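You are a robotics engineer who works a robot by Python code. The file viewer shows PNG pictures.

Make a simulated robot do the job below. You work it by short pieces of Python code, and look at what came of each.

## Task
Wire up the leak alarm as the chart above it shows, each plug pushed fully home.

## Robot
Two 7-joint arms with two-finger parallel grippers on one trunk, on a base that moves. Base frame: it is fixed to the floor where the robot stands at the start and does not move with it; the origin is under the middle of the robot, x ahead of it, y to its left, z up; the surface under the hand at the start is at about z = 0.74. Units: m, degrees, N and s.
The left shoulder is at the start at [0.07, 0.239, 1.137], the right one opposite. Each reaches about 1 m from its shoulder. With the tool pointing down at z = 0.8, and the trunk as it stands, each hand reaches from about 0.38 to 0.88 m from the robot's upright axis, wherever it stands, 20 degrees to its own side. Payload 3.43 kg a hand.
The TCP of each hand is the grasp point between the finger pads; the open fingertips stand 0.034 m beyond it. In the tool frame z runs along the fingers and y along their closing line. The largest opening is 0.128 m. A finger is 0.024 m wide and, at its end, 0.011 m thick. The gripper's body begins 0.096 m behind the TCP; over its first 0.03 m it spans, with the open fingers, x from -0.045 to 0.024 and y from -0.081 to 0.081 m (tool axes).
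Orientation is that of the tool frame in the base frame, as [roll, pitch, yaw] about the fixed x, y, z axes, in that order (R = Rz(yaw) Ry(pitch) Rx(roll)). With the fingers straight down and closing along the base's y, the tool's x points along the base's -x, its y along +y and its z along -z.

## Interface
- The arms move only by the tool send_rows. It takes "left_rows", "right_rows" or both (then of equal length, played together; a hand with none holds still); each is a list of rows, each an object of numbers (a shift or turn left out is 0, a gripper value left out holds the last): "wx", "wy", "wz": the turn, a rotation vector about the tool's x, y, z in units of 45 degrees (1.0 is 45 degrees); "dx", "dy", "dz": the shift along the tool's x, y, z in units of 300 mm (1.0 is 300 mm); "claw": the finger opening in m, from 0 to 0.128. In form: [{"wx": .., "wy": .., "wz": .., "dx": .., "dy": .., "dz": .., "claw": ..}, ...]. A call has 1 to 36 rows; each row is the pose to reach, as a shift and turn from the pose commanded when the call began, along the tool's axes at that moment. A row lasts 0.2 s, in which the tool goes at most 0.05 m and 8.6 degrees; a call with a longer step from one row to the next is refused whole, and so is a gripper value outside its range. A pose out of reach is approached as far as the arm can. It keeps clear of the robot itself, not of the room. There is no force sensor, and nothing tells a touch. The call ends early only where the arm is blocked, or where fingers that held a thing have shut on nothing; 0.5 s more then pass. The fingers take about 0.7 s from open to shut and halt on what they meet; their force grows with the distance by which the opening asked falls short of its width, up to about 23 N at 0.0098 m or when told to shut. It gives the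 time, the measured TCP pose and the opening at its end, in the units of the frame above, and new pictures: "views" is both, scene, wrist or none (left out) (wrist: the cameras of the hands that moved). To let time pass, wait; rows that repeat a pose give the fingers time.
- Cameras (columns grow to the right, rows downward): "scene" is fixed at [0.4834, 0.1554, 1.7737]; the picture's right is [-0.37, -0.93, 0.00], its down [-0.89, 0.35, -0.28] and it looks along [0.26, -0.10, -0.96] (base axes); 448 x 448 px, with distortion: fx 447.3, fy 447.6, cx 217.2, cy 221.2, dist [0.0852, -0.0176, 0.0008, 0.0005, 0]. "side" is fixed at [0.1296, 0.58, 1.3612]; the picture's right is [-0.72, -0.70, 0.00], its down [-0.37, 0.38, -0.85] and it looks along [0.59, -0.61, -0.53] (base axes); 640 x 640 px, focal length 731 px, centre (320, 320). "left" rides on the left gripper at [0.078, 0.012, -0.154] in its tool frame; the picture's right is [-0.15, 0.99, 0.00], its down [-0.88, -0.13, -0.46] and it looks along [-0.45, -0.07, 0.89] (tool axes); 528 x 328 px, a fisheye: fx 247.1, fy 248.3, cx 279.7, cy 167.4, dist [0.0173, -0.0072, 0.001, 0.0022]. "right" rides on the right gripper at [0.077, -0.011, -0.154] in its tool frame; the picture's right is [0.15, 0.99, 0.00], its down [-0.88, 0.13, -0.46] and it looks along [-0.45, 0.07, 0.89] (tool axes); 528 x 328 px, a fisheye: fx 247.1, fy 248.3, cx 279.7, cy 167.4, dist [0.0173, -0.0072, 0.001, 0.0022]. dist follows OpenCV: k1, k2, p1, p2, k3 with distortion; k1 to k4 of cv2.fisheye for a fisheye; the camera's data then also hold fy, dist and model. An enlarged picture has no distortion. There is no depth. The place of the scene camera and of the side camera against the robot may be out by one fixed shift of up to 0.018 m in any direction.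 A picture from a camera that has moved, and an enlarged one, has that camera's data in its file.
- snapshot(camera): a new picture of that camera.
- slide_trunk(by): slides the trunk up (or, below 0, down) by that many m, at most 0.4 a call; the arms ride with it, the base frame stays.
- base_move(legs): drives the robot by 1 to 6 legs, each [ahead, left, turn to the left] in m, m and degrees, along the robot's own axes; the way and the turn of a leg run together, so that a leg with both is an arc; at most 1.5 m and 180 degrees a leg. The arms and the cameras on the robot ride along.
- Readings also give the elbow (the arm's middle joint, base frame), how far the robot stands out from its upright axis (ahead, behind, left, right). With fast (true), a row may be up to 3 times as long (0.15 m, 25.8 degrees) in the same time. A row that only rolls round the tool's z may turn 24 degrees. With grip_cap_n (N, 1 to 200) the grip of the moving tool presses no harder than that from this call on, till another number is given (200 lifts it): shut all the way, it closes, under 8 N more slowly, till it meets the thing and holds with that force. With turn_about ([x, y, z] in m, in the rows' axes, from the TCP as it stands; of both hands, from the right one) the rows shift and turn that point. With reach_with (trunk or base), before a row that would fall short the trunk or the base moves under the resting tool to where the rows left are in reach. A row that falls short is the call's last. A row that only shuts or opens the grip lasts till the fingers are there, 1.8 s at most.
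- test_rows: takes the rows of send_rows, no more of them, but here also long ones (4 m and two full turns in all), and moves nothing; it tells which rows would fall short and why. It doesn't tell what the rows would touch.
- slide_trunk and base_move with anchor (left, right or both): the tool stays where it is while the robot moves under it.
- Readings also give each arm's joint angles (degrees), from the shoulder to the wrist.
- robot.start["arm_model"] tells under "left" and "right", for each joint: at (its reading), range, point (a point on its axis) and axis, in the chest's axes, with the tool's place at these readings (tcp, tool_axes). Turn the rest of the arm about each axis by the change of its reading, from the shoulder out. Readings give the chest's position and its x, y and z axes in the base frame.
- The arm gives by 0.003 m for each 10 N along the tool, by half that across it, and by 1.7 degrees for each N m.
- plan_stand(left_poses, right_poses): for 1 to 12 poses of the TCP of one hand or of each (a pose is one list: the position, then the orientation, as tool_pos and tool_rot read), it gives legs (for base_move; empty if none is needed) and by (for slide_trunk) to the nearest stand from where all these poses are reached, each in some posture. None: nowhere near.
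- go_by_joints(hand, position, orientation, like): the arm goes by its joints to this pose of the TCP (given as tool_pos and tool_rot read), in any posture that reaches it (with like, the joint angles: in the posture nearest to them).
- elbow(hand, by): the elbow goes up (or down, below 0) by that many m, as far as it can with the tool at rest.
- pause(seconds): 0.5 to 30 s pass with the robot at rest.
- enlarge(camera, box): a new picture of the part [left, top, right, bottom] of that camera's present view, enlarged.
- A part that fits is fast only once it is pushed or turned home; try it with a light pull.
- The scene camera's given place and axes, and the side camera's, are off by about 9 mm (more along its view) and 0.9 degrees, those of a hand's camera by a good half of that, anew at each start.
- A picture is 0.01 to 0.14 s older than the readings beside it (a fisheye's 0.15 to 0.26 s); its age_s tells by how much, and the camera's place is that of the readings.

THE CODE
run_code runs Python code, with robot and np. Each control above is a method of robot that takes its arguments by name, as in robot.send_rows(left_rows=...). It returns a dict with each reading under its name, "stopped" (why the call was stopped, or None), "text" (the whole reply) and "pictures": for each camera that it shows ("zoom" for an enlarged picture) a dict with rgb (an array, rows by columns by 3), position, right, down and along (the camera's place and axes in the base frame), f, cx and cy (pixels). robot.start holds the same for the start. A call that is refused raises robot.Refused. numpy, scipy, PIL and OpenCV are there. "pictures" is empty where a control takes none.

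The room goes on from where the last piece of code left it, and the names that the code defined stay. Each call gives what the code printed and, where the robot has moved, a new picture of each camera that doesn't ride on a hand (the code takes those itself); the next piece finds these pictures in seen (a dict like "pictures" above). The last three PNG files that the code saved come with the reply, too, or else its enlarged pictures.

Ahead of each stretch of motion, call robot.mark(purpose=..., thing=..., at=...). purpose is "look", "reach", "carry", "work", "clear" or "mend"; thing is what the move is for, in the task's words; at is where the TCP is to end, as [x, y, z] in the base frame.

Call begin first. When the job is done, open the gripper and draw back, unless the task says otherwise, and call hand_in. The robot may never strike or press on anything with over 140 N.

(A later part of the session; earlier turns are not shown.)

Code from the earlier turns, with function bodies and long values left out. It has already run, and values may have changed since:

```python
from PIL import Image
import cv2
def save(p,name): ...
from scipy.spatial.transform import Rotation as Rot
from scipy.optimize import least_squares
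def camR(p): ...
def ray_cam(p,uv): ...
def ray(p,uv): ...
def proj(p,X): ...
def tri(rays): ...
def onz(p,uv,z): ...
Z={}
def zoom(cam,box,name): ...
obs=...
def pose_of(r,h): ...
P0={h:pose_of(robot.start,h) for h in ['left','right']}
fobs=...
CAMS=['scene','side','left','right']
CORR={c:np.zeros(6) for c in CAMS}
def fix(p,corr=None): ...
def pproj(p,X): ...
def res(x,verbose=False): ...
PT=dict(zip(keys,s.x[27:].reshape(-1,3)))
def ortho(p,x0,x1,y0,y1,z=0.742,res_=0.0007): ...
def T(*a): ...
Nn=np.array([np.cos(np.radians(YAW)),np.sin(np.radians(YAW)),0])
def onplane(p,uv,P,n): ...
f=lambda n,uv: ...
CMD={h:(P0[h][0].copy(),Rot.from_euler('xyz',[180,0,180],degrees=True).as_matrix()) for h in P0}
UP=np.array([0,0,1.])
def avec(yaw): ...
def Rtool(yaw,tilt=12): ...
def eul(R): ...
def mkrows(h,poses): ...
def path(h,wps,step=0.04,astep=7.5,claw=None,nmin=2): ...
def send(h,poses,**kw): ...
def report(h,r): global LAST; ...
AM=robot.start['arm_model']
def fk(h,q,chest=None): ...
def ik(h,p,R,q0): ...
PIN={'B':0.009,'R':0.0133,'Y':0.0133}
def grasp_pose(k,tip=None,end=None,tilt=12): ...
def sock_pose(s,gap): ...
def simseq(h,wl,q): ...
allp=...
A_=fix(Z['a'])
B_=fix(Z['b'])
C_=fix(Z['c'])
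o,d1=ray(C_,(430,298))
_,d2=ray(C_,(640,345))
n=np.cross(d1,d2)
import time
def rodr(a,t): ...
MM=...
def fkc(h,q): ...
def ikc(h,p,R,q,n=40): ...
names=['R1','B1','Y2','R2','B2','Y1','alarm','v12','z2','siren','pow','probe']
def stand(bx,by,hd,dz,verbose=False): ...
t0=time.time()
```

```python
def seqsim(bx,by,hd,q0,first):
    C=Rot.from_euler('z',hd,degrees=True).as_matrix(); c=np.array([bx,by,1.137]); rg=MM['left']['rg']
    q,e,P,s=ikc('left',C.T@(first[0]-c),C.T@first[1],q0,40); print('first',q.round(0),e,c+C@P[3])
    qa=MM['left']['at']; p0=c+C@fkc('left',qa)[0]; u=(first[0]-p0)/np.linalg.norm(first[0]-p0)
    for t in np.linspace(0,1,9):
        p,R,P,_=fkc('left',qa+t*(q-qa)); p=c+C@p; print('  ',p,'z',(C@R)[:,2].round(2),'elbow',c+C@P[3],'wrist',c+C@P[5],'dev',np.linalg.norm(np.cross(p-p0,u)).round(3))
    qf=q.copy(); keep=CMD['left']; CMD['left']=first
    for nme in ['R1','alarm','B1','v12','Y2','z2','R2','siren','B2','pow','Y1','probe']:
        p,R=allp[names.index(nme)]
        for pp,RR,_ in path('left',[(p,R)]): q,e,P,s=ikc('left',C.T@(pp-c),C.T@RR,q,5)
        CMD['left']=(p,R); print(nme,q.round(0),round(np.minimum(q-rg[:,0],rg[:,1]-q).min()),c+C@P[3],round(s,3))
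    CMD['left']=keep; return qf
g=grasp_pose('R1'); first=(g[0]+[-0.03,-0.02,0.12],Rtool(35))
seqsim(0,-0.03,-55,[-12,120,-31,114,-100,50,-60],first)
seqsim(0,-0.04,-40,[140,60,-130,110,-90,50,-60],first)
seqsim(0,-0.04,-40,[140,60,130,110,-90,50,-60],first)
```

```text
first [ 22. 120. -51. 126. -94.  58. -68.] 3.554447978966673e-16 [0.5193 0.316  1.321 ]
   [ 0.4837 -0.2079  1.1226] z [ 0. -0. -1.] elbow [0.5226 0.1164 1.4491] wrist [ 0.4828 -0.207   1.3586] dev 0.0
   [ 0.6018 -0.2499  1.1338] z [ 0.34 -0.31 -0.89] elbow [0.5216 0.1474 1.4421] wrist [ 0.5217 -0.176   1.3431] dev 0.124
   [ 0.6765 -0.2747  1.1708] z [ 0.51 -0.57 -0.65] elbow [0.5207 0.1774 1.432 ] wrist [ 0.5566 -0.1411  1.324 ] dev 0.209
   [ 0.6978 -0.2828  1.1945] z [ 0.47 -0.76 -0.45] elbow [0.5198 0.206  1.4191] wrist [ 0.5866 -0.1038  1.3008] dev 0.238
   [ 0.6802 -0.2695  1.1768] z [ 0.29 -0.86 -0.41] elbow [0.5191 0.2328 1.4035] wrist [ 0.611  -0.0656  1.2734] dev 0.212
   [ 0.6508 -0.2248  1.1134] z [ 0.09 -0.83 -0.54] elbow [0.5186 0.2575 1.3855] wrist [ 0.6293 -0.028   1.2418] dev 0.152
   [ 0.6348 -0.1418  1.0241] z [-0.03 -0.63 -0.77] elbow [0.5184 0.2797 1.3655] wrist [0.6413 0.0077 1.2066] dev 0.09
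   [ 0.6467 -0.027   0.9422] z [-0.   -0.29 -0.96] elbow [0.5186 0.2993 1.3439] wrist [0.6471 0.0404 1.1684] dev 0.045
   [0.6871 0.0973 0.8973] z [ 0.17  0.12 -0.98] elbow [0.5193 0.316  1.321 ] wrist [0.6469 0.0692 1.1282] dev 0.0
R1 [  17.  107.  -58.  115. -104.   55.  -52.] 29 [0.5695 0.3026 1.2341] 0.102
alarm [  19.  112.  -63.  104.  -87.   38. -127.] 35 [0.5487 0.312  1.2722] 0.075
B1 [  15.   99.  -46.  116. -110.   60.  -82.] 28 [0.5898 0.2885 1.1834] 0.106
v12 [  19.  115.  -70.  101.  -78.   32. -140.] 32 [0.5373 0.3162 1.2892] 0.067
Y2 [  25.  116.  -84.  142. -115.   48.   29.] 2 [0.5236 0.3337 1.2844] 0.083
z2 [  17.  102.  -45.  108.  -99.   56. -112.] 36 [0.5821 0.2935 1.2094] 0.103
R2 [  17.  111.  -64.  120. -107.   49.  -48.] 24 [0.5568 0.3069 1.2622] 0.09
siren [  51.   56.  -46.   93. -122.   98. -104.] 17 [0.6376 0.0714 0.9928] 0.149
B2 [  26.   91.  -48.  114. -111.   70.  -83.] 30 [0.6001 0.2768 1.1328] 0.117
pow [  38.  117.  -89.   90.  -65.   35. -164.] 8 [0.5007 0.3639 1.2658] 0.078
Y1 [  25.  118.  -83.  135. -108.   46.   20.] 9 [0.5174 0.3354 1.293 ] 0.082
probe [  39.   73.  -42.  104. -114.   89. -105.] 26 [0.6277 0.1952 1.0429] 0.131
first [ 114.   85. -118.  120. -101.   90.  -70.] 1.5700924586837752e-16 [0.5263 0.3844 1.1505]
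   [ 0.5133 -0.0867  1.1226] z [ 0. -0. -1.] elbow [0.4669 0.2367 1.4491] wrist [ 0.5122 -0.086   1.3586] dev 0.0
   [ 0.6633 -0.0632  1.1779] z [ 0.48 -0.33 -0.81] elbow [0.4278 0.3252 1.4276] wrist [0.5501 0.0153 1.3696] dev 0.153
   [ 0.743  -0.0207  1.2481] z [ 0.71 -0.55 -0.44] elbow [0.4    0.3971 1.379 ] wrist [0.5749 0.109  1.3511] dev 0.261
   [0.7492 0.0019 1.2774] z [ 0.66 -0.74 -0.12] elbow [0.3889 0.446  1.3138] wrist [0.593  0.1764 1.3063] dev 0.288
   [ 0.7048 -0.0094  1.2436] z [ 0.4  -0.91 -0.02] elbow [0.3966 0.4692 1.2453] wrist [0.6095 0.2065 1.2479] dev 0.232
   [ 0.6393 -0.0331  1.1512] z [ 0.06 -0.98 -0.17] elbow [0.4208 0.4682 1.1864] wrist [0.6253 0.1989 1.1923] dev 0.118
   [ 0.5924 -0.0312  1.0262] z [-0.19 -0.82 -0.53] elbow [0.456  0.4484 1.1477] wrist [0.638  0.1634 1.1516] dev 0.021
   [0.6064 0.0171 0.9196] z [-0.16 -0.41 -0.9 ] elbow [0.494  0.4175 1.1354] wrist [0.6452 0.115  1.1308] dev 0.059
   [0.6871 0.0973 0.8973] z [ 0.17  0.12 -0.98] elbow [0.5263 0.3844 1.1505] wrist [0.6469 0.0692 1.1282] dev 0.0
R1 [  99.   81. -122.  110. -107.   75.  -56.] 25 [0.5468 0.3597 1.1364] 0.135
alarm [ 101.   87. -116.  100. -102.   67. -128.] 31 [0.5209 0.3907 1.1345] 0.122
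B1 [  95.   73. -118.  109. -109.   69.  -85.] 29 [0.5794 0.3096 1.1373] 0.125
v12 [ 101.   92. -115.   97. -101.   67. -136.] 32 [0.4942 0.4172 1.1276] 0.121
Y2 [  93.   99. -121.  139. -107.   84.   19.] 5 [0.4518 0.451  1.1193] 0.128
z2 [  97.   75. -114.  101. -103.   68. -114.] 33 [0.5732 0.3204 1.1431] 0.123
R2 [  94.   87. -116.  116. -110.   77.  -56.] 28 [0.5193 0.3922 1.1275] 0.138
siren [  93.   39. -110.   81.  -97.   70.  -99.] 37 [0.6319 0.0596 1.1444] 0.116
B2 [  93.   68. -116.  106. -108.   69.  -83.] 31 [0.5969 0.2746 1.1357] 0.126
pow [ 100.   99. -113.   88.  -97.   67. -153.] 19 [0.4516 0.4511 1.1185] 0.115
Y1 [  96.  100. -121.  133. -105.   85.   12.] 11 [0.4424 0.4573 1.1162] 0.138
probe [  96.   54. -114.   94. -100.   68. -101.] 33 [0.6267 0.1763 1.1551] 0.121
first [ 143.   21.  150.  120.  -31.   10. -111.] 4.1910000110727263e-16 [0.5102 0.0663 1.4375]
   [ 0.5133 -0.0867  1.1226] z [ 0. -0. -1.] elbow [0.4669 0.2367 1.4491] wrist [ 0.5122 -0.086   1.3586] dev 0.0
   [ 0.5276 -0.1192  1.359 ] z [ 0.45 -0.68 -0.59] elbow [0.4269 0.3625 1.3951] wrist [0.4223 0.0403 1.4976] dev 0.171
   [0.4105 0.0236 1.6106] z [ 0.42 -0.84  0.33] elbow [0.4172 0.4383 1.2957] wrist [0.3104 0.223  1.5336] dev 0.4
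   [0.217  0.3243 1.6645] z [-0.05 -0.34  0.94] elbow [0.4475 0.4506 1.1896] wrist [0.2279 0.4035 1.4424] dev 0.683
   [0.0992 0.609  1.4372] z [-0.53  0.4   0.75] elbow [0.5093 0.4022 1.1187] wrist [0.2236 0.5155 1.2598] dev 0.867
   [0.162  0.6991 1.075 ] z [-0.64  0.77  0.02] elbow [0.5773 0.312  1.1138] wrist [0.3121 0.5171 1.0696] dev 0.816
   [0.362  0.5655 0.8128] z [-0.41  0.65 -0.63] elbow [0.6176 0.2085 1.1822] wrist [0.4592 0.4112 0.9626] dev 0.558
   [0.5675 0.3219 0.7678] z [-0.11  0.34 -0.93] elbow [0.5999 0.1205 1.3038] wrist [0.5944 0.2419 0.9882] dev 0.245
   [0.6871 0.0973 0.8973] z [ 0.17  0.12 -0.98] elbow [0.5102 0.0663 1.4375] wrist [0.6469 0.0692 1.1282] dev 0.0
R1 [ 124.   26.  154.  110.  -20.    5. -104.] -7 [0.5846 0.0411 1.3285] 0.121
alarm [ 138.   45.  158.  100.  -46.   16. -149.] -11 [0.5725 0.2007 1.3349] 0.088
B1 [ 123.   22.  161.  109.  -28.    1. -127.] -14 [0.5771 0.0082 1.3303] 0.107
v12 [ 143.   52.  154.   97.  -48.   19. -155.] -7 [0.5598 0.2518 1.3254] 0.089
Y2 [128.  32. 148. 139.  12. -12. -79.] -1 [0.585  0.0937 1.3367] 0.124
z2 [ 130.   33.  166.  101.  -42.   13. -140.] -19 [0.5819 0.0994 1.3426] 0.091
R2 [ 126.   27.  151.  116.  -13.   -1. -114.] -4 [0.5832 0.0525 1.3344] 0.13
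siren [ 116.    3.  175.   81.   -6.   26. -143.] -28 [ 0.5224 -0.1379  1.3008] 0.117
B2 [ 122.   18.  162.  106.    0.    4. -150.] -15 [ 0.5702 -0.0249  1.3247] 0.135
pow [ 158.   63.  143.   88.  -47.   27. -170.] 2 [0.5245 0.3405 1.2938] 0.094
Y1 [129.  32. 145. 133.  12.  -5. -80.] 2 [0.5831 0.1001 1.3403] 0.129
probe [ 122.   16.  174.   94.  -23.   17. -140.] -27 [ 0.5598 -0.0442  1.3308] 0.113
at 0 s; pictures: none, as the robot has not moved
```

```python
g=grasp_pose('R1')
robot.mark(purpose='reach',thing='plug of the red lead',at=[float(v) for v in g[0]])
r=robot.base_move(legs=[[-0.0225,-0.047,-55]])
print(r['text']); LAST=r
for k,v in r['pictures'].items(): print(k,{a:b for a,b in v.items() if a!='rgb'})
for c in ['left','right']:
    s_=robot.snapshot(camera=c)['pictures'][c]; print({a:b for a,b in s_.items() if a!='rgb'})
    Image.fromarray(s_['rgb']).resize((1056,656),Image.LANCZOS).save(c+'.png')
```

```text
time: 3.0
left_tool_pos: [0.4492, -0.2129, 1.1177]
left_tool_rot: [-179.9, -0.1, 125.0]
left_gripper_width: 0.128
left_joint angles: [-15.4, 138.2, 29.7, 124.4, 132.9, -70.5, 46.2]
left_elbow: [0.4855, 0.1141, 1.4478]
right_tool_pos: [0.1715, -0.5069, 1.1102]
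right_tool_rot: [-179.9, -0.1, 124.9]
right_gripper_width: 0.1282
right_joint angles: [115.3, 29.9, -89.4, 108.4, -65.0, 95.4, -100.2]
right_elbow: [-0.1449, -0.6168, 1.3023]
trunk travel left (down, up): [-0.617, 0.323]
robot x, y, heading: [-0.0452, -0.0352, -54.9]
stands out: [0.558, 0.299, 0.6, 0.489]
chest position: [-0.0368, -0.0319, 1.1362]
chest axes: [[0.5744, -0.8186, -0.0036], [0.8186, 0.5744, -0.001], [0.0029, -0.0023, 1.0]]
scene {'position': array([0.4834, 0.1554, 1.7737]), 'right': array([-0.3664, -0.9305,  0.    ]), 'down': array([-0.8935,  0.3518, -0.279 ]), 'along': array([ 0.2596, -0.1022, -0.9603]), 'f': 447.3, 'cx': 217.2, 'cy': 221.2, 'fy': 447.6, 'dist': array([ 0.0852, -0.0176,  0.0008,  0.0005,  0.    ]), 'model': 'radial', 'age_s': 0.108}
{'position': array([ 0.4154, -0.1428,  1.2715]), 'right': array([ 0.8944,  0.4471, -0.0019]), 'down': array([ 0.399 , -0.7962,  0.4548]), 'along': array([ 0.2018, -0.4075, -0.8907]), 'f': 247.1, 'cx': 279.7, 'cy': 167.4, 'fy': 248.3, 'dist': array([ 0.0173, -0.0072,  0.001 ,  0.0022]), 'model': 'fisheye', 'age_s': 0.211}
{'position': array([ 0.1187, -0.45  ,  1.2653]), 'right': array([ 0.7256,  0.6881, -0.0014]), 'down': array([ 0.6141, -0.6467,  0.4525]), 'along': array([ 0.3104, -0.3291, -0.8918]), 'f': 247.1, 'cx': 279.7, 'cy': 167.4, 'fy': 248.3, 'dist': array([ 0.0173, -0.0072,  0.001 ,  0.0022]), 'model': 'fisheye', 'age_s': 0.193}
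at 3 s; pictures: scene, side, left.png, right.png
```

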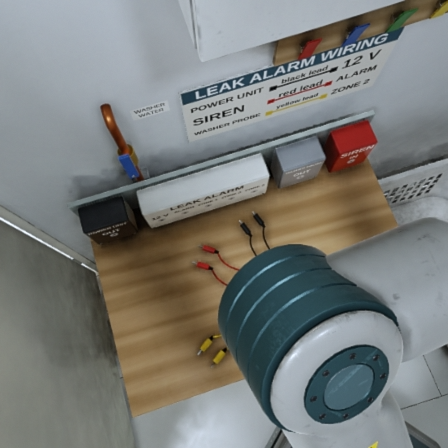

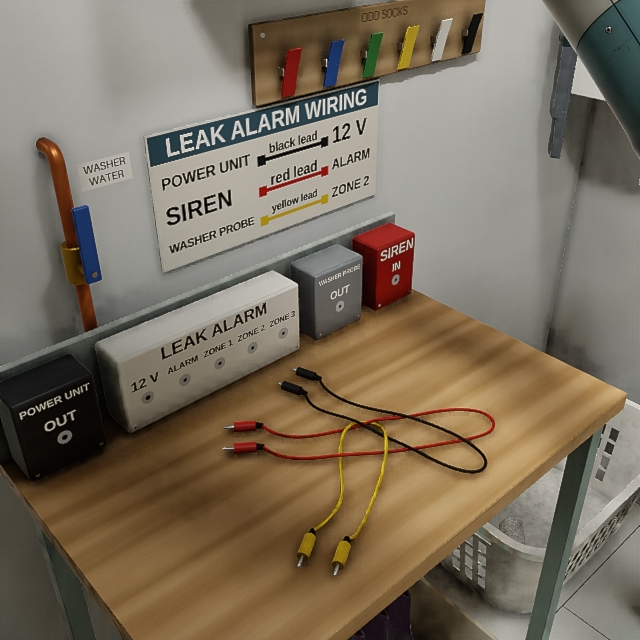

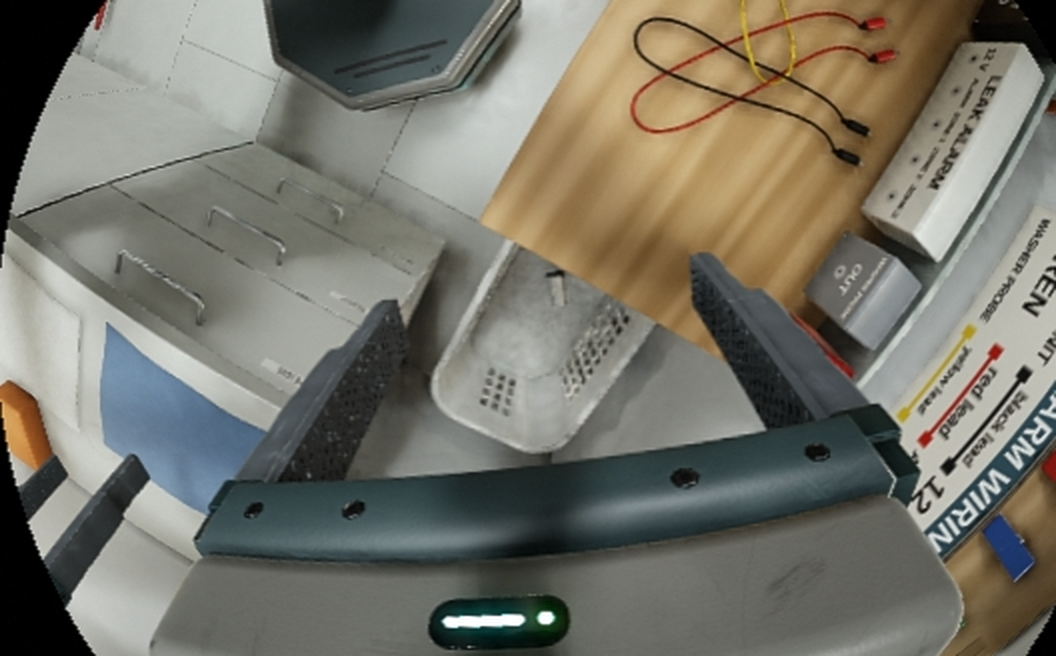

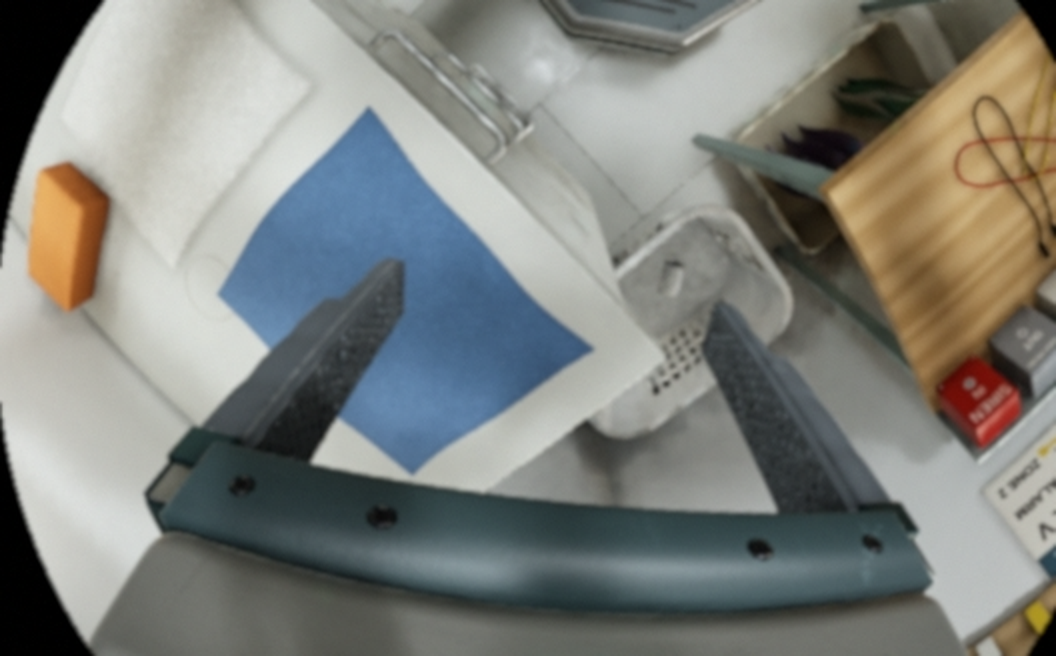

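```python
pa=zoom('left',[405,0,500,95],'l1_a'); zoom('left',[400,90,490,180],'l1_b')
MOUNT=np.array([0.0775,0.0115,-0.154])
for h in ['left','right']:
    CMD[h]=(np.array(LAST[h+'_tool_pos']),Rtool(-55,0))
pc=pa['position']-CMD['left'][1]@MOUNT; print(pc,CMD['left'][0])
CMD['left']=((pc+CMD['left'][0])/2,CMD['left'][1]); P1=CMD['left']
for n in ['l1_a','l1_b']:
    F=fix(Z[n])
    for k in PT:
        uv=pproj(F,PT[k])
        if (uv>0).all() and (uv<528).all(): print(n,k,uv.round(1))
def trows(seq):
    print(seq,robot.test_rows(left_rows=mkrows('left',[(*allp[names.index(n)],None) for n in seq]))['text'])
trows(['R1','alarm','B1','v12','Y2','z2']); trows(['R1','alarm','z2','R2','siren','B2','pow','probe'])
```

```text
[ 0.4504 -0.2129  1.1175] [ 0.4492 -0.2129  1.1177]
l1_a v12 [383.2 213.3]
l1_a alarm [310.5 292.7]
l1_a z2 [186.  428.4]
l1_a z3 [132.2 487.1]
l1_a sc2 [425.5 122. ]
l1_a sc3 [361.8 193. ]
l1_a sc4 [ 85.2 503.8]
l1_a z1 [244.7 364. ]
l1_a R1tip [201.7 250.9]
l1_a R2tip [201.7 190.9]
l1_a B1tip [111.9 403.1]
l1_a B2tip [ 88.5 447.9]
l1_a Y1end [49.  22.2]
l1_a R1end [133.5 282.6]
l1_a R2end [131.8 224.6]
l1_a B1end [ 65.5 388.9]
l1_a B2end [ 43.2 435.4]
l1_b z2 [320.4  48.9]
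l1_b z3 [237.8 139. ]
l1_b probe [ 91.8 298.1]
l1_b sc4 [165.8 164.6]
l1_b sc6 [ 17.8 330. ]
l1_b sc5 [108.  228.7]
l1_b B1tip [206.7  10.2]
l1_b B2tip [170.9  78.9]
l1_b B2end [101.4  59.6]
['R1', 'alarm', 'B1', 'v12', 'Y2', 'z2'] every row is in reach
['R1', 'alarm', 'z2', 'R2', 'siren', 'B2', 'pow', 'probe'] every row is in reach
at 3 s; pictures: scene, side, l1_a.png, l1_b.png
```

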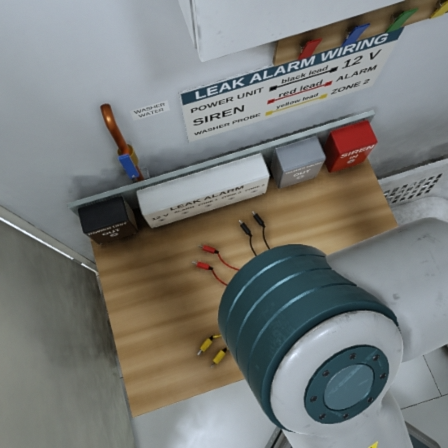

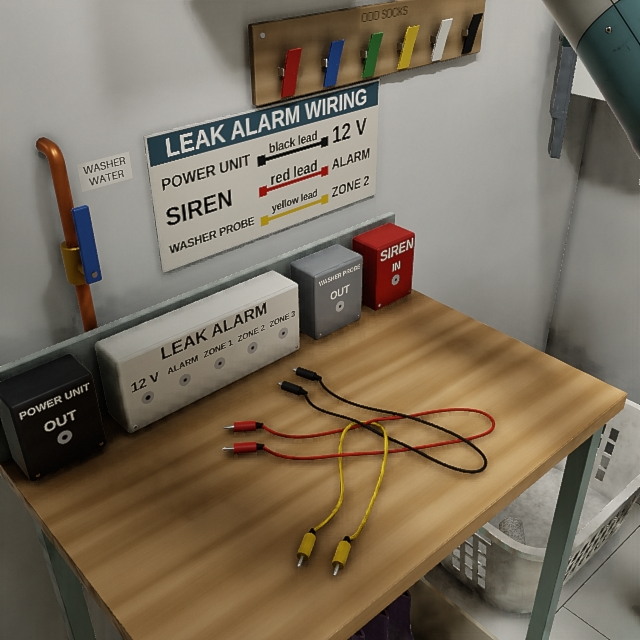

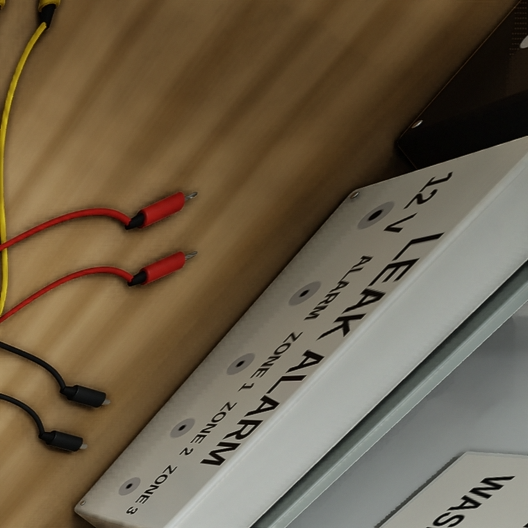

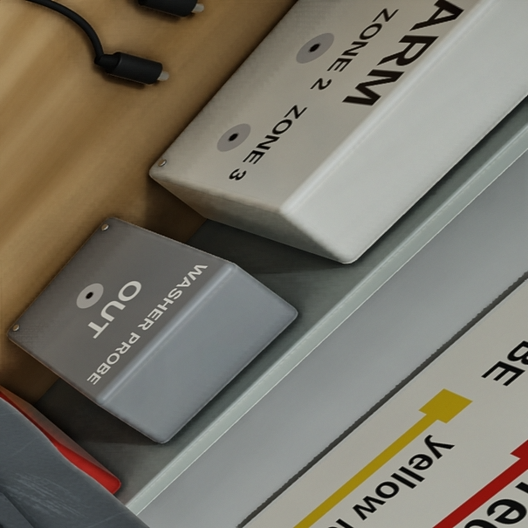

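```python
for k,uv in dict(v12=(376,216),alarm=(304,293.5),z1=(239,363.7),z2=(181.5,427.7),z3=(128.5,486.3),sc2=(418,124),sc3=(355,195.5),R1tip=(197,253),R2tip=(197,193.5)).items(): obs[k].append(('l1_a',uv))
for k,uv in dict(z2=(314.7,48),z3=(233.6,137),probe=(90.2,296),sc4=(163,162.7),sc5=(105,227.5),sc6=(16.5,327.5)).items(): obs[k].append(('l1_b',uv))
g=grasp_pose('R1')
ps=path('left',[(g[0]+[-0.03,-0.04,0.11],Rtool(38,10)),(g[0]+[0,0,0.04],g[1])],claw=(0.128,0.032)); print(len(ps))
r=send('left',ps)
def zat(cam,X,size,name):
    s_=dict(robot.snapshot(camera=cam)['pictures'][cam],cam=cam); uv=proj(fix(s_),X)[0]; H,W=s_['rgb'].shape[:2]
    u=np.clip(uv[0],size/2,W-size/2);v=np.clip(uv[1],size/2,H-size/2)
    p=zoom(cam,[u-size/2,v-size/2,u+size/2,v+size/2],name); p['cmd']=CMD['left']; p['read']=pose_of(LAST,'left'); return p
def predict(n):
    F=fix(Z[n]); W=F['rgb'].shape[0]
    for k in PT:
        uv=pproj(F,PT[k])
        if (uv>0).all() and (uv<W).all(): print(n,k,uv.round(1))
p=zat('left',(PT['R1tip']+PT['R1end'])/2+[0,0,0.01],100,'l2_a'); predict('l2_a')
print('cam-derived',(p['position']-CMD['left'][1]@MOUNT-CMD['left'][0])*1000)
zat('left',PT['z1'],150,'l2_b'); predict('l2_b')
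zat('side',g[0]-[0,0,0.01],80,'s2'); predict('s2')
```

```text
15
t 7.2 stopped None cmd [0.7171 0.1173 0.8173] read-cmd mm [-1.2658  0.6977  0.7   ] rot [0.05 0.21 0.19] w 0.0317
  joints [14.1, 110.2, -51.1, 110.7, 85.4, -55.5, 119.8] elbow [0.5272, 0.2953, 1.2654] out [0.558, 0.299, 0.735, 0.488] chest [-0.0377, -0.0303, 1.1377]
l2_a R1tip [289.7 351. ]
l2_a R2tip [483.2 326.9]
l2_a R1end [246.7 124.1]
l2_a R2end [468.4  97.4]
cam-derived [0.0886 0.2912 1.4784]
l2_b alarm [433.3 321.4]
l2_b z2 [151.2 157.7]
l2_b z1 [308.4 247.9]
s2 R1tip [ 97.7 438. ]
s2 R2tip [ 93.4 610. ]
s2 B1tip [534.5  79.2]
s2 R1end [418.6 416. ]
s2 R2end [425.6 583.5]
at 7 s; pictures: scene, side, l2_a.png, l2_b.png, s2.png
```

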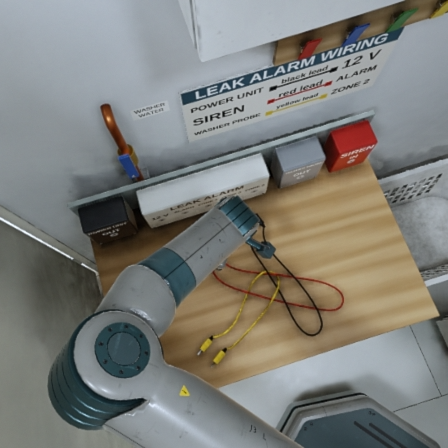

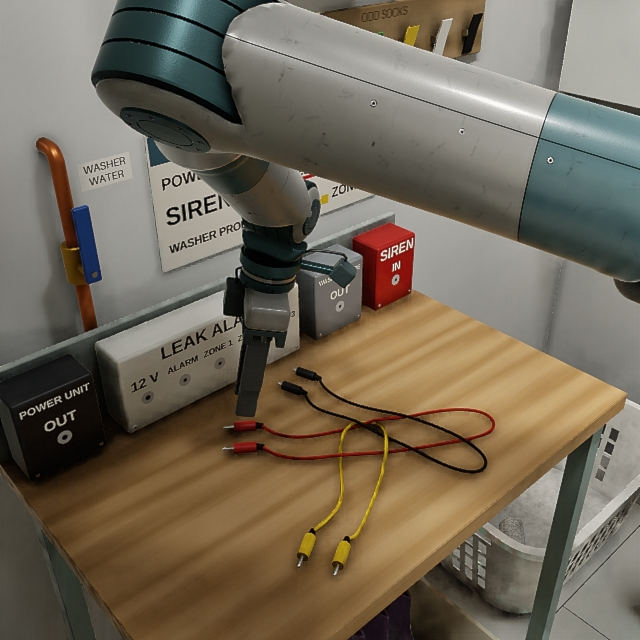

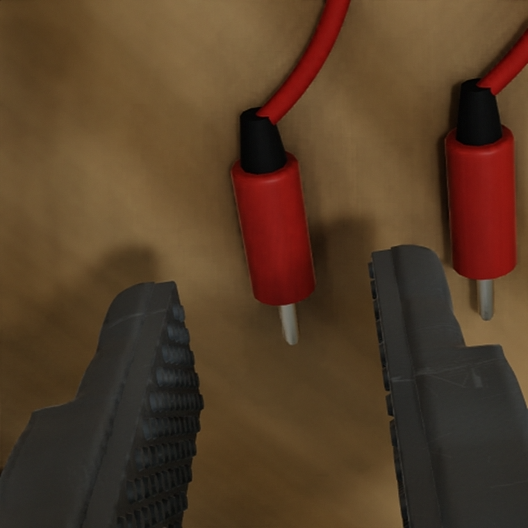

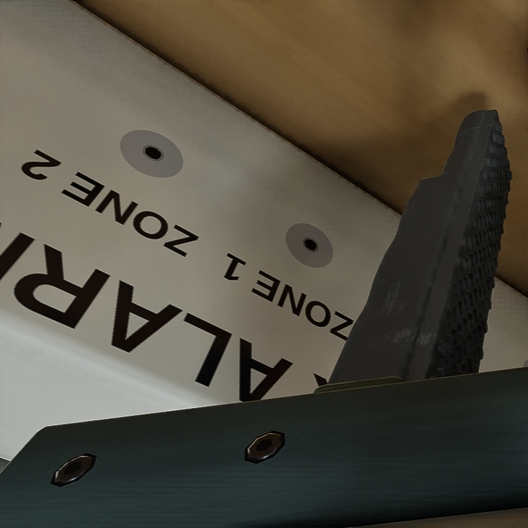

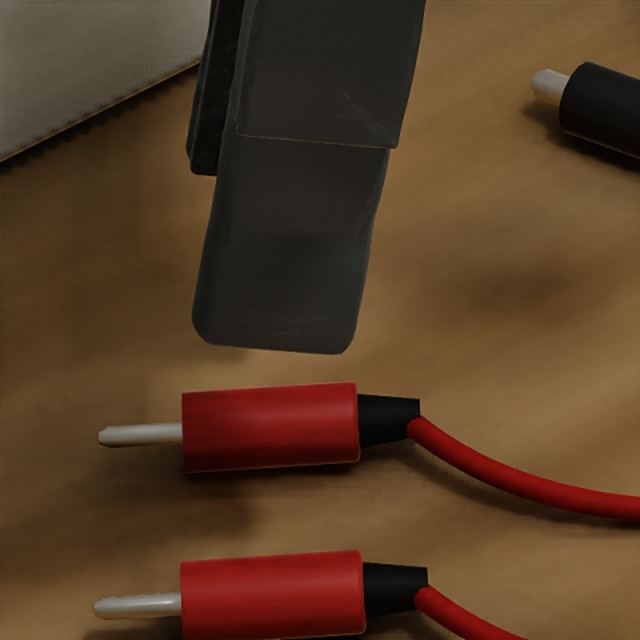

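```python
for k,uv in dict(R1tip=(292.5,344),R2tip=(486,320),R1end=(257,117),R2end=(477,88)).items(): obs[k].append(('l2_a',uv))
for k,uv in dict(z2=(152.5,152.7),z1=(310.3,244.8)).items(): obs[k].append(('l2_b',uv))
for k,uv in dict(R1tip=(99,437.5),R2tip=(95,609)).items(): obs[k].append(('s2',uv))
RM0=Rtool(0,0).T@camR(Z['l_yel'])
RMs=[P0['left'][1].T@camR(Z['l_yel']),Rtool(-55,0).T@camR(Z['l1_a']),Z['l2_a']['read'][1].T@camR(Z['l2_a'])]
RM0=Rot.from_matrix(RMs).mean().as_matrix(); print(RM0.T)
def stop_prior(read,p):
    Rc=camR(p)@RM0.T; R=Rot.from_matrix([Rc,read[1]]).mean().as_matrix()
    return ((read[0]+p['position']-R@MOUNT)/2,R)
STOP={0:stop_prior(P0['left'],Z['l_yel']),1:stop_prior((np.array([0.4492,-0.2129,1.1177]),Rtool(-55,0)),Z['l1_a']),2:stop_prior(Z['l2_a']['read'],Z['l2_a'])}
for n in Z:
    if Z[n]['cam']=='left': Z[n]['stop']=int(n[1]) if len(n)>1 and n[1].isdigit() else 0
fo=[(n,0 if P is P0['left'] else 'R',w,sx,sy,uv) for n,P,w,sx,sy,uv in fobs]
fo+=[('l2_a',2,.032,1,-1,(174,282)),('l2_a',2,.032,1,1,(373,251)),('s2',2,.032,-1,-1,(191,173))]
def handcam(p,T,M):
    q=dict(p); q['position']=T[0]+T[1]@(MOUNT+M[:3]); q['right'],q['down'],q['along']=(T[1]@RM0@Rot.from_rotvec(M[3:]).as_matrix()).T; return q
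def bundle(verbose=True):
    global MNT,PT,TS,FG
    keys=list(obs); sk=list(STOP); ns=len(sk); used=set(n for k in keys for n,_ in obs[k])|set(f[0] for f in fo)|{'t_RF'}
    def res(x,vb=False):
        corr={c:x[6*i:6*i+6] for i,c in enumerate(CAMS)}; fg=x[24:27]; D=x[27:27+6*ns].reshape(-1,6); X=x[27+6*ns:].reshape(-1,3)
        T={k:(STOP[k][0]+d[:3],Rot.from_rotvec(d[3:]).as_matrix()@STOP[k][1]) for k,d in zip(sk,D)}; T['R']=P0['right']
        F={n:(handcam(Z[n],T[Z[n]['stop']],corr['left']) if Z[n]['cam']=='left' else fix(Z[n],corr)) for n in used}
        r=[]
        for k,Xk in zip(keys,X):
            for n,uv in obs[k]:
                e=pproj(F[n],Xk)-uv; r+=list(e/(4 if 'end' in k else 1.5 if 'tip' in k else 0.7))
                if vb and np.abs(e).max()>1.5: print(k,n,e)
        for n,t,w,sx,sy,uv in fo:
            p,R=T[t]; e=pproj(F[n],p+R@np.array([sx*(0.012+fg[0]),sy*(w/2+fg[1]),0.034+fg[2]]))-uv; r+=list(e/(4 if t=='R' else 2))
            if vb and np.abs(e).max()>2: print('f',n,e)
        p,R=P0['right']; r+=list((pproj(F['t_RF'],p+R@np.array([0,0.074,0.034]))-(101,286))/6)
        for c in CAMS:
            s=1 if c in('scene','side') else .55
            r+=list(corr[c][:3]/(0.012*s))+list(corr[c][3:]/np.radians(0.8*s))
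        r+=list(fg/[0.001,0.0007,0.0003])+list(D[:,:3].ravel()/0.0008)+list(D[:,3:].ravel()/np.radians(0.08))
        zs=np.array([X[keys.index(k)][2] for k in ['pow','v12','alarm','z1','z2','z3','probe','siren']]); r+=list((zs-zs.mean())/0.0001)
        if vb: return T,X
        return np.array(r)
    x0=np.r_[CORR['scene'],CORR['side'],np.zeros(6),CORR['right'],np.zeros(3+6*ns),np.array([PT[k] for k in keys]).ravel()]
    s=least_squares(res,x0,x_scale=0.001); TS,X=res(s.x,True); PT.update(dict(zip(keys,X)))
    for i,c in enumerate(CAMS): CORR[c]=s.x[6*i:6*i+6].copy()
    MNT=CORR['left'].copy(); CORR['left'][:3]=RM0.T@MNT[:3]; FG=s.x[24:27]
    print('cost',s.cost,'mount',MNT[:3],np.degrees(MNT[3:]),'fg',FG)
    for k in sk: print('stop',k,(TS[k][0]-STOP[k][0])*1000,np.degrees(Rot.from_matrix(TS[k][1]@STOP[k][1].T).as_rotvec()))
bundle()
for k in PT: print(k,PT[k])
print('true-cmd',(TS[2][0]-CMD['left'][0])*1000,np.degrees(Rot.from_matrix(TS[2][1]@CMD['left'][1].T).as_rotvec()))
S_=np.array([PT[k] for k in ['pow','v12','alarm','z2','z3','probe','siren']]); c=np.polyfit(S_[:,1],S_[:,0],1); YAW=-np.degrees(np.arctan(c[0])); Nn=avec(YAW); Ln=avec(YAW+90); print(YAW)
F=fix(Z['s2']); dist=(PT['R1tip']-F['position'])@F['along']; print('dia',80.5*dist/F['f'],'mm/px',dist/F['f'])
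print('box foot',onplane(handcam(Z['l2_b'],TS[2],MNT),(300,146),PT['z1'],Nn),onplane(fix(Z['s2']),(100,111),PT['z1'],Nn))
```

```text
[[-0.1471  0.9891  0.0012]
 [-0.8804 -0.1304 -0.4559]
 [-0.4508 -0.0681  0.89  ]]
Y1end l_yel [1.9029 0.5106]
Y1end r_yel [-0.633   1.9578]
Y2end t_yel [0.755 1.618]
Y2end l_yel [2.3438 1.2973]
R1end t_red [-0.8894  2.0042]
B1end s_rb [-1.5377  0.0235]
B1end t_z2 [2.0319 0.6471]
B2end t_z2 [2.334  0.6723]
cost 35.59032349669495 mount [ 0.0038  0.0048 -0.0094] [0.4516 0.6865 0.3271] fg [-0.0004  0.0008  0.    ]
stop 0 [-0.0334 -0.3587 -0.3761] [-0.058  -0.0313  0.0047]
stop 1 [-0.4243  0.0056  0.9523] [ 0.0436 -0.0169 -0.0078]
stop 2 [-0.1312  0.1222 -0.3586] [-0.0097  0.0116  0.027 ]
pow [0.8271 0.3133 0.785 ]
v12 [0.8188 0.2008 0.785 ]
alarm [0.8149 0.1449 0.785 ]
z2 [0.8069 0.0332 0.785 ]
z3 [ 0.8029 -0.0226  0.785 ]
probe [ 0.795  -0.1353  0.785 ]
siren [ 0.7858 -0.2598  0.785 ]
sc1 [0.8293 0.3542 0.7502]
sc2 [0.8234 0.2724 0.7506]
sc3 [0.8199 0.2247 0.7503]
sc4 [ 0.8007 -0.0464  0.7506]
sc6 [ 0.7916 -0.176   0.75  ]
sc8 [ 0.7831 -0.2959  0.7501]
sc5 [ 0.7971 -0.0942  0.7505]
z1 [0.8108 0.0891 0.785 ]
Y1tip [0.5137 0.2323 0.7468]
Y2tip [0.4797 0.2148 0.7463]
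R1tip [0.7404 0.1451 0.7468]
R2tip [0.7094 0.1716 0.7466]
B1tip [0.7595 0.031  0.7467]
B2tip [ 0.7686 -0.0065  0.7467]
Y1end [0.5372 0.187  0.7475]
Y2end [0.5029 0.1688 0.747 ]
R1end [0.7069 0.106  0.7469]
R2end [0.6759 0.1324 0.7471]
B1end [0.7131 0.0205 0.7475]
B2end [ 0.7226 -0.0174  0.747 ]
true-cmd [-1.1158  0.7944  0.6052] [0.0237 0.2318 0.2333]
-4.101167510427082
dia 0.01296720173445992 mm/px 0.00016108325135975055
box foot [0.8096 0.0718 0.7426] [0.8106 0.087  0.7439]
at 7 s; pictures: none, as the robot has not moved
```

```python
OFF=TS[2][0]-CMD['left'][0]
def grasp_pose(k,tip=None,end=None,tilt=12):
    tip=PT[k+'tip'] if tip is None else tip; end=PT[k+'end'] if end is None else end
    d=tip-end; yaw=np.degrees(np.arctan2(d[1],d[0])); a=avec(yaw)
    p=tip-a*(PIN[k[0]]+0.0235); p[2]=0.7768
    return p,Rtool(yaw,tilt),yaw
g=grasp_pose('R1'); print(g[2])
tp=g[0]-OFF; R=Rtool(50)
ps=path('left',[(tp,R)],step=0.012)+[(tp,R,0.0)]
r=send('left',ps)
def camoff(p):
    s=stop_prior(p['read'],p); print('avg read-cmd',(s[0]-p['cmd'][0])*1000,np.degrees(Rot.from_matrix(s[1]@p['cmd'][1].T).as_rotvec())); return s
def zl(name,box=(230,105,330,205)):
    p=zoom('left',box,name); p['cmd']=CMD['left']; p['read']=pose_of(LAST,'left'); return p
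p=zl('l3'); STOP3=camoff(p)
zat('side',g[0]-[0,0,0.02],80,'s3')
```

```text
49.42083927995474
t 9.1 stopped None cmd [0.7176 0.1164 0.7762] read-cmd mm [-2.7981  0.143   1.4052] rot [-0.04  0.42 -0.14] w 0.0116
  joints [12.4, 106.2, -52.4, 109.0, 81.0, -53.7, 121.3] elbow [0.5384, 0.2915, 1.2313] out [0.558, 0.299, 0.738, 0.488] chest [-0.0376, -0.0303, 1.1377]
avg read-cmd [-2.2755  0.3032  0.919 ] [ 0.0133  0.4192 -0.0866]
at 9 s; pictures: scene, side, l3.png, s3.png
```

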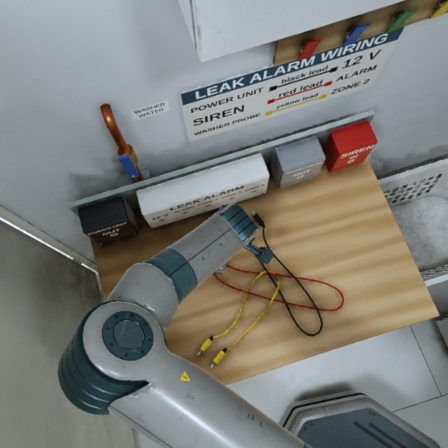

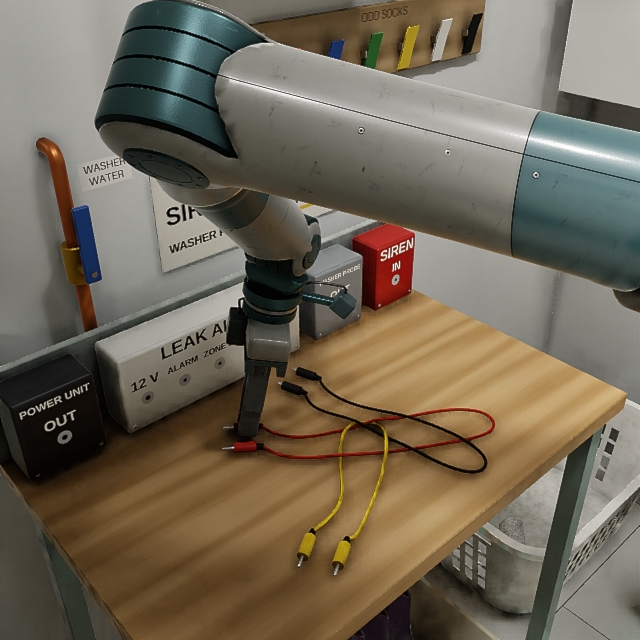

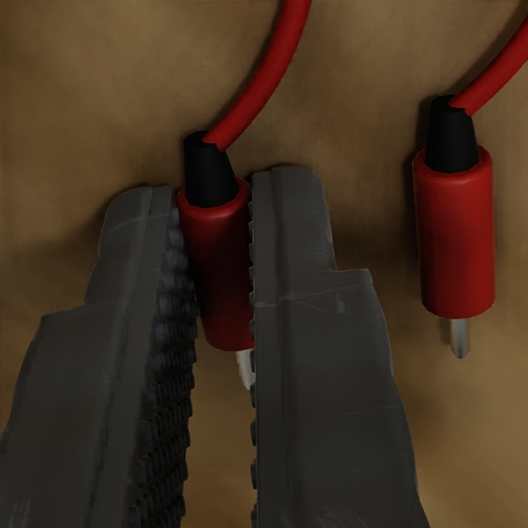

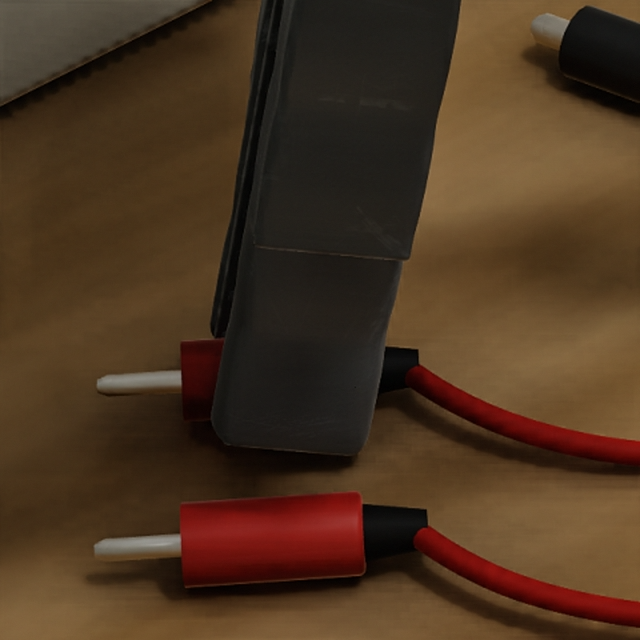

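```python
from scipy.ndimage import map_coordinates,gaussian_filter
def pprojN(p,X):
    c=(X-p['position'])@np.array([p['right'],p['down'],p['along']]).T
    return np.stack([p['cx']+p['f']*c[...,0]/c[...,2],p['cy']+p['f']*c[...,1]/c[...,2]],-1)
RING=0.009
def ring(F,k,r0=None,free=False,search=0.004):
    r0=r0 or RING; sg=1 if k in('v12','alarm','z1','z2','z3') else -1
    G=np.log(gaussian_filter(F['rgb'].astype(float)@([1,0,0] if sg>0 else [0,.5,.5]),0.8)+8); X=PT[k]
    th=np.linspace(0,2*np.pi,90,endpoint=False); U=np.stack([np.cos(th),np.sin(th)],-1); B=np.array([Ln,UP])
    def samp(P2):
        uv=pprojN(F,X+P2@B); return map_coordinates(G,[uv[...,1],uv[...,0]],order=1,mode='nearest')
    g=np.arange(-search,search+1e-9,0.00025); C=np.stack(np.meshgrid(g,g),-1).reshape(-1,1,2)
    sc_=np.clip(sg*(samp(C+U*(r0+0.0005))-samp(C+U*(r0-0.0005))),-0.1,0.1).sum(1); c=C[np.argmax(sc_),0]
    rr=r0+np.arange(-0.0012,0.00121,0.00005); pr=samp(c+U[:,None,:]*rr[None,:,None]); d=sg*gaussian_filter(pr,(0,2.5),order=(0,1))
    i=d.argmax(1); ok=(i>3)&(i<len(rr)-4)&(d.max(1)>0.002); P=(c+U*rr[i][:,None])[ok]
    if ok.sum()<15: return None,0,0
    s=least_squares(lambda x:np.linalg.norm(P-x[:2],axis=1)-(x[2] if free else r0),np.r_[c,r0],loss='cauchy',f_scale=0.0001,x_scale=0.001)
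    return pproj(F,X+s.x[:2]@B),int((np.abs(s.fun)<0.0002).sum()),s.x
for n,k in [('s_12','v12'),('s_12','alarm'),('s_z2','z2'),('s_z2','z3'),('s_pow','pow'),('s_sir','probe'),('s_sir','siren'),('t_12','v12'),('t_pow','pow')]: print(n,k,ring(fix(Z[n]),k,free=True),dict(obs[k])[n])
for k in ['z1','z2']: print(ring(handcam(Z['l2_b'],TS[2],MNT),k,free=True))
zat('left',PT['z1'],170,'l3_b')
for k in ['z1','z2','alarm']: print(k,ring(handcam(Z['l3_b'],STOP3,MNT),k,free=True))
```

```text
s_12 v12 (array([254.7383, 413.3943]), 90, array([0.0002, 0.0003, 0.009 ])) (255.3, 413.7)
s_12 alarm (array([452.9862, 319.0767]), 90, array([0.0002, 0.0003, 0.009 ])) (453.5, 319.5)
s_z2 z2 (array([130.6055, 510.4342]), 90, array([0.0003, 0.0003, 0.009 ])) (131.3, 510.7)
s_z2 z3 (array([309.376 , 425.3534]), 90, array([0.0002, 0.0003, 0.009 ])) (310, 425.7)
s_pow pow (array([318.54  , 428.4242]), 90, array([0.0001, 0.0002, 0.0092])) (318.8, 428.6)
s_sir probe (array([144.9429, 471.966 ]), 90, array([0.0003, 0.0001, 0.0091])) (145.3, 472)
s_sir siren (array([469.3608, 317.7762]), 72, array([0.0004, 0.0002, 0.0093])) (470, 318)
t_12 v12 (array([149.0794, 279.2943]), 65, array([0.    , 0.0013, 0.009 ])) (150, 280.7)
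t_pow pow (array([234.1088, 278.2399]), 66, array([ 0.0001, -0.    ,  0.0093])) (234.5, 278.5)
(array([309.5673, 244.7483]), 90, array([-0.0002,  0.0002,  0.009 ]))
(array([152.1349, 153.0828]), 90, array([-0.0001,  0.0002,  0.009 ]))
z1 (array([331.7062, 212.4974]), 90, array([-0.0011, -0.0011,  0.009 ]))
z2 (array([185.5312, 142.3105]), 90, array([-0.001 , -0.0012,  0.009 ]))
alarm (array([445.5795, 263.2407]), 14, array([-0.0011, -0.0031,  0.009 ]))
at 9 s; pictures: l3_b.png
```

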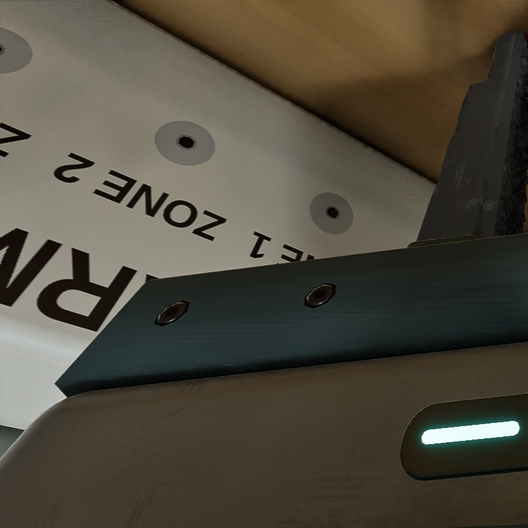

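```python
SOCKS=['pow','v12','alarm','z1','z2','z3','probe','siren']
STOP[3]=STOP3; TS[3]=STOP3; Z['l3']['stop']=3; Z['l3_b']['stop']=3
obs['z1']+=[('l3_b',(332,213))]; obs['z2']+=[('l3_b',(186,143))]; obs['R2tip']+=[('l3',(461,358))]; obs['R2end']+=[('l3',(451,105))]
for k in obs:
    new=[]
    for n,uv in obs[k]:
        uv=np.array(uv)-0.4
        if k in SOCKS:
            F=handcam(Z[n],TS[Z[n]['stop']],MNT) if Z[n]['cam']=='left' else fix(Z[n])
            u,cnt,_=ring(F,k,free=True)
            if cnt>=70 and np.abs(u-uv).max()<1.5: uv=u
        new.append((n,uv))
    obs[k]=new
fo=[(*f[:5],np.array(f[5])-0.4) for f in fo]
bundle()
T3=TS[3]
def totool(T,X): return T[1].T@(X-T[0])
Fh=handcam(Z['l3'],T3,MNT); Fs=fix(Z['s3'])
Xs=onplane(Fs,(96,386.5),T3[0],T3[1][:,1]); print('tip side on midplane',Xs,totool(T3,Xs),pproj(Fh,Xs))
Xe=onplane(Fs,(418,368),T3[0],T3[1][:,1]); print('end',Xe,totool(T3,Xe),pproj(Fh,Xe))
print('true-cmd',(T3[0]-CMD['left'][0])*1000,PT['alarm'],PT['R2tip'])
TIP=totool(T3,Xs); OFF=T3[0]-CMD['left'][0]
Rins=Rtool(YAW,12)
tp=PT['alarm']-Nn*0.008-Rins@TIP-OFF; print(tp)
robot.mark(purpose='carry',thing='plug of the red lead to the ALARM socket',at=[float(v) for v in tp])
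p0=CMD['left'][0]
ps=path('left',[(p0+[0.002,0.001,0.022],Rtool(46)),(tp-Nn*0.012,Rtool(YAW+2)),(tp,Rins)],step=0.02); print(len(ps))
r=send('left',ps)
p=zl('l4',(215,140,305,230)); STOP4=camoff(p); zl('l4_b',(150,110,400,300))
zat('side',PT['alarm']-Nn*0.025,80,'s4')
```

```text
Y1end l_yel [1.8434 0.559 ]
Y1end r_yel [-0.585   2.1134]
Y2end t_yel [0.8144 1.6533]
Y2end l_yel [2.2957 1.3465]
R1end t_red [-0.8678  2.2132]
R2end t_red [-0.3628  1.8759]
R2end l_rb [-0.9641 -1.5721]
R2end l3 [-0.2974  1.6191]
B1end t_z2 [2.0303 0.669 ]
B2end t_z2 [2.309  0.6849]
cost 37.77112646120211 mount [ 0.0038  0.0049 -0.0096] [0.4502 0.6572 0.3321] fg [-0.0004  0.0009  0.    ]
stop 0 [ 0.0565 -0.2608 -0.4402] [-0.0434 -0.0247  0.0118]
stop 1 [-0.3256 -0.2633  0.9513] [ 0.0313 -0.023  -0.0317]
stop 2 [-0.0472 -0.1616 -0.9087] [-0.0008  0.0182  0.0057]
stop 3 [-0.2516  0.4931  0.727 ] [-0.0203 -0.013   0.0302]
tip side on midplane [0.7393 0.1462 0.7466] [-0.0307  0.      0.0382] [250.4432 387.6387]
end [0.706  0.1067 0.7456] [0.0201 0.     0.0287] [202.2089 140.7505]
true-cmd [-2.5271  0.7963  1.646 ] [0.8152 0.1446 0.7843] [0.7096 0.1713 0.7461]
[0.7718 0.1471 0.8137]
9
t 11.4 stopped None cmd [0.7718 0.1471 0.8137] read-cmd mm [-1.9494  0.9425  1.0253] rot [-0.01 -0.1   0.2 ] w 0.0116
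  joints [18.4, 112.2, -61.5, 101.8, 95.0, -38.3, 49.8] elbow [0.5105, 0.3092, 1.2676] out [0.558, 0.299, 0.808, 0.488] chest [-0.0375, -0.0301, 1.1377]
avg read-cmd [-1.8573  0.8941  0.8759] [ 0.0237 -0.07    0.2839]
at 11 s; pictures: scene, side, l4.png, l4_b.png, s4.png
```

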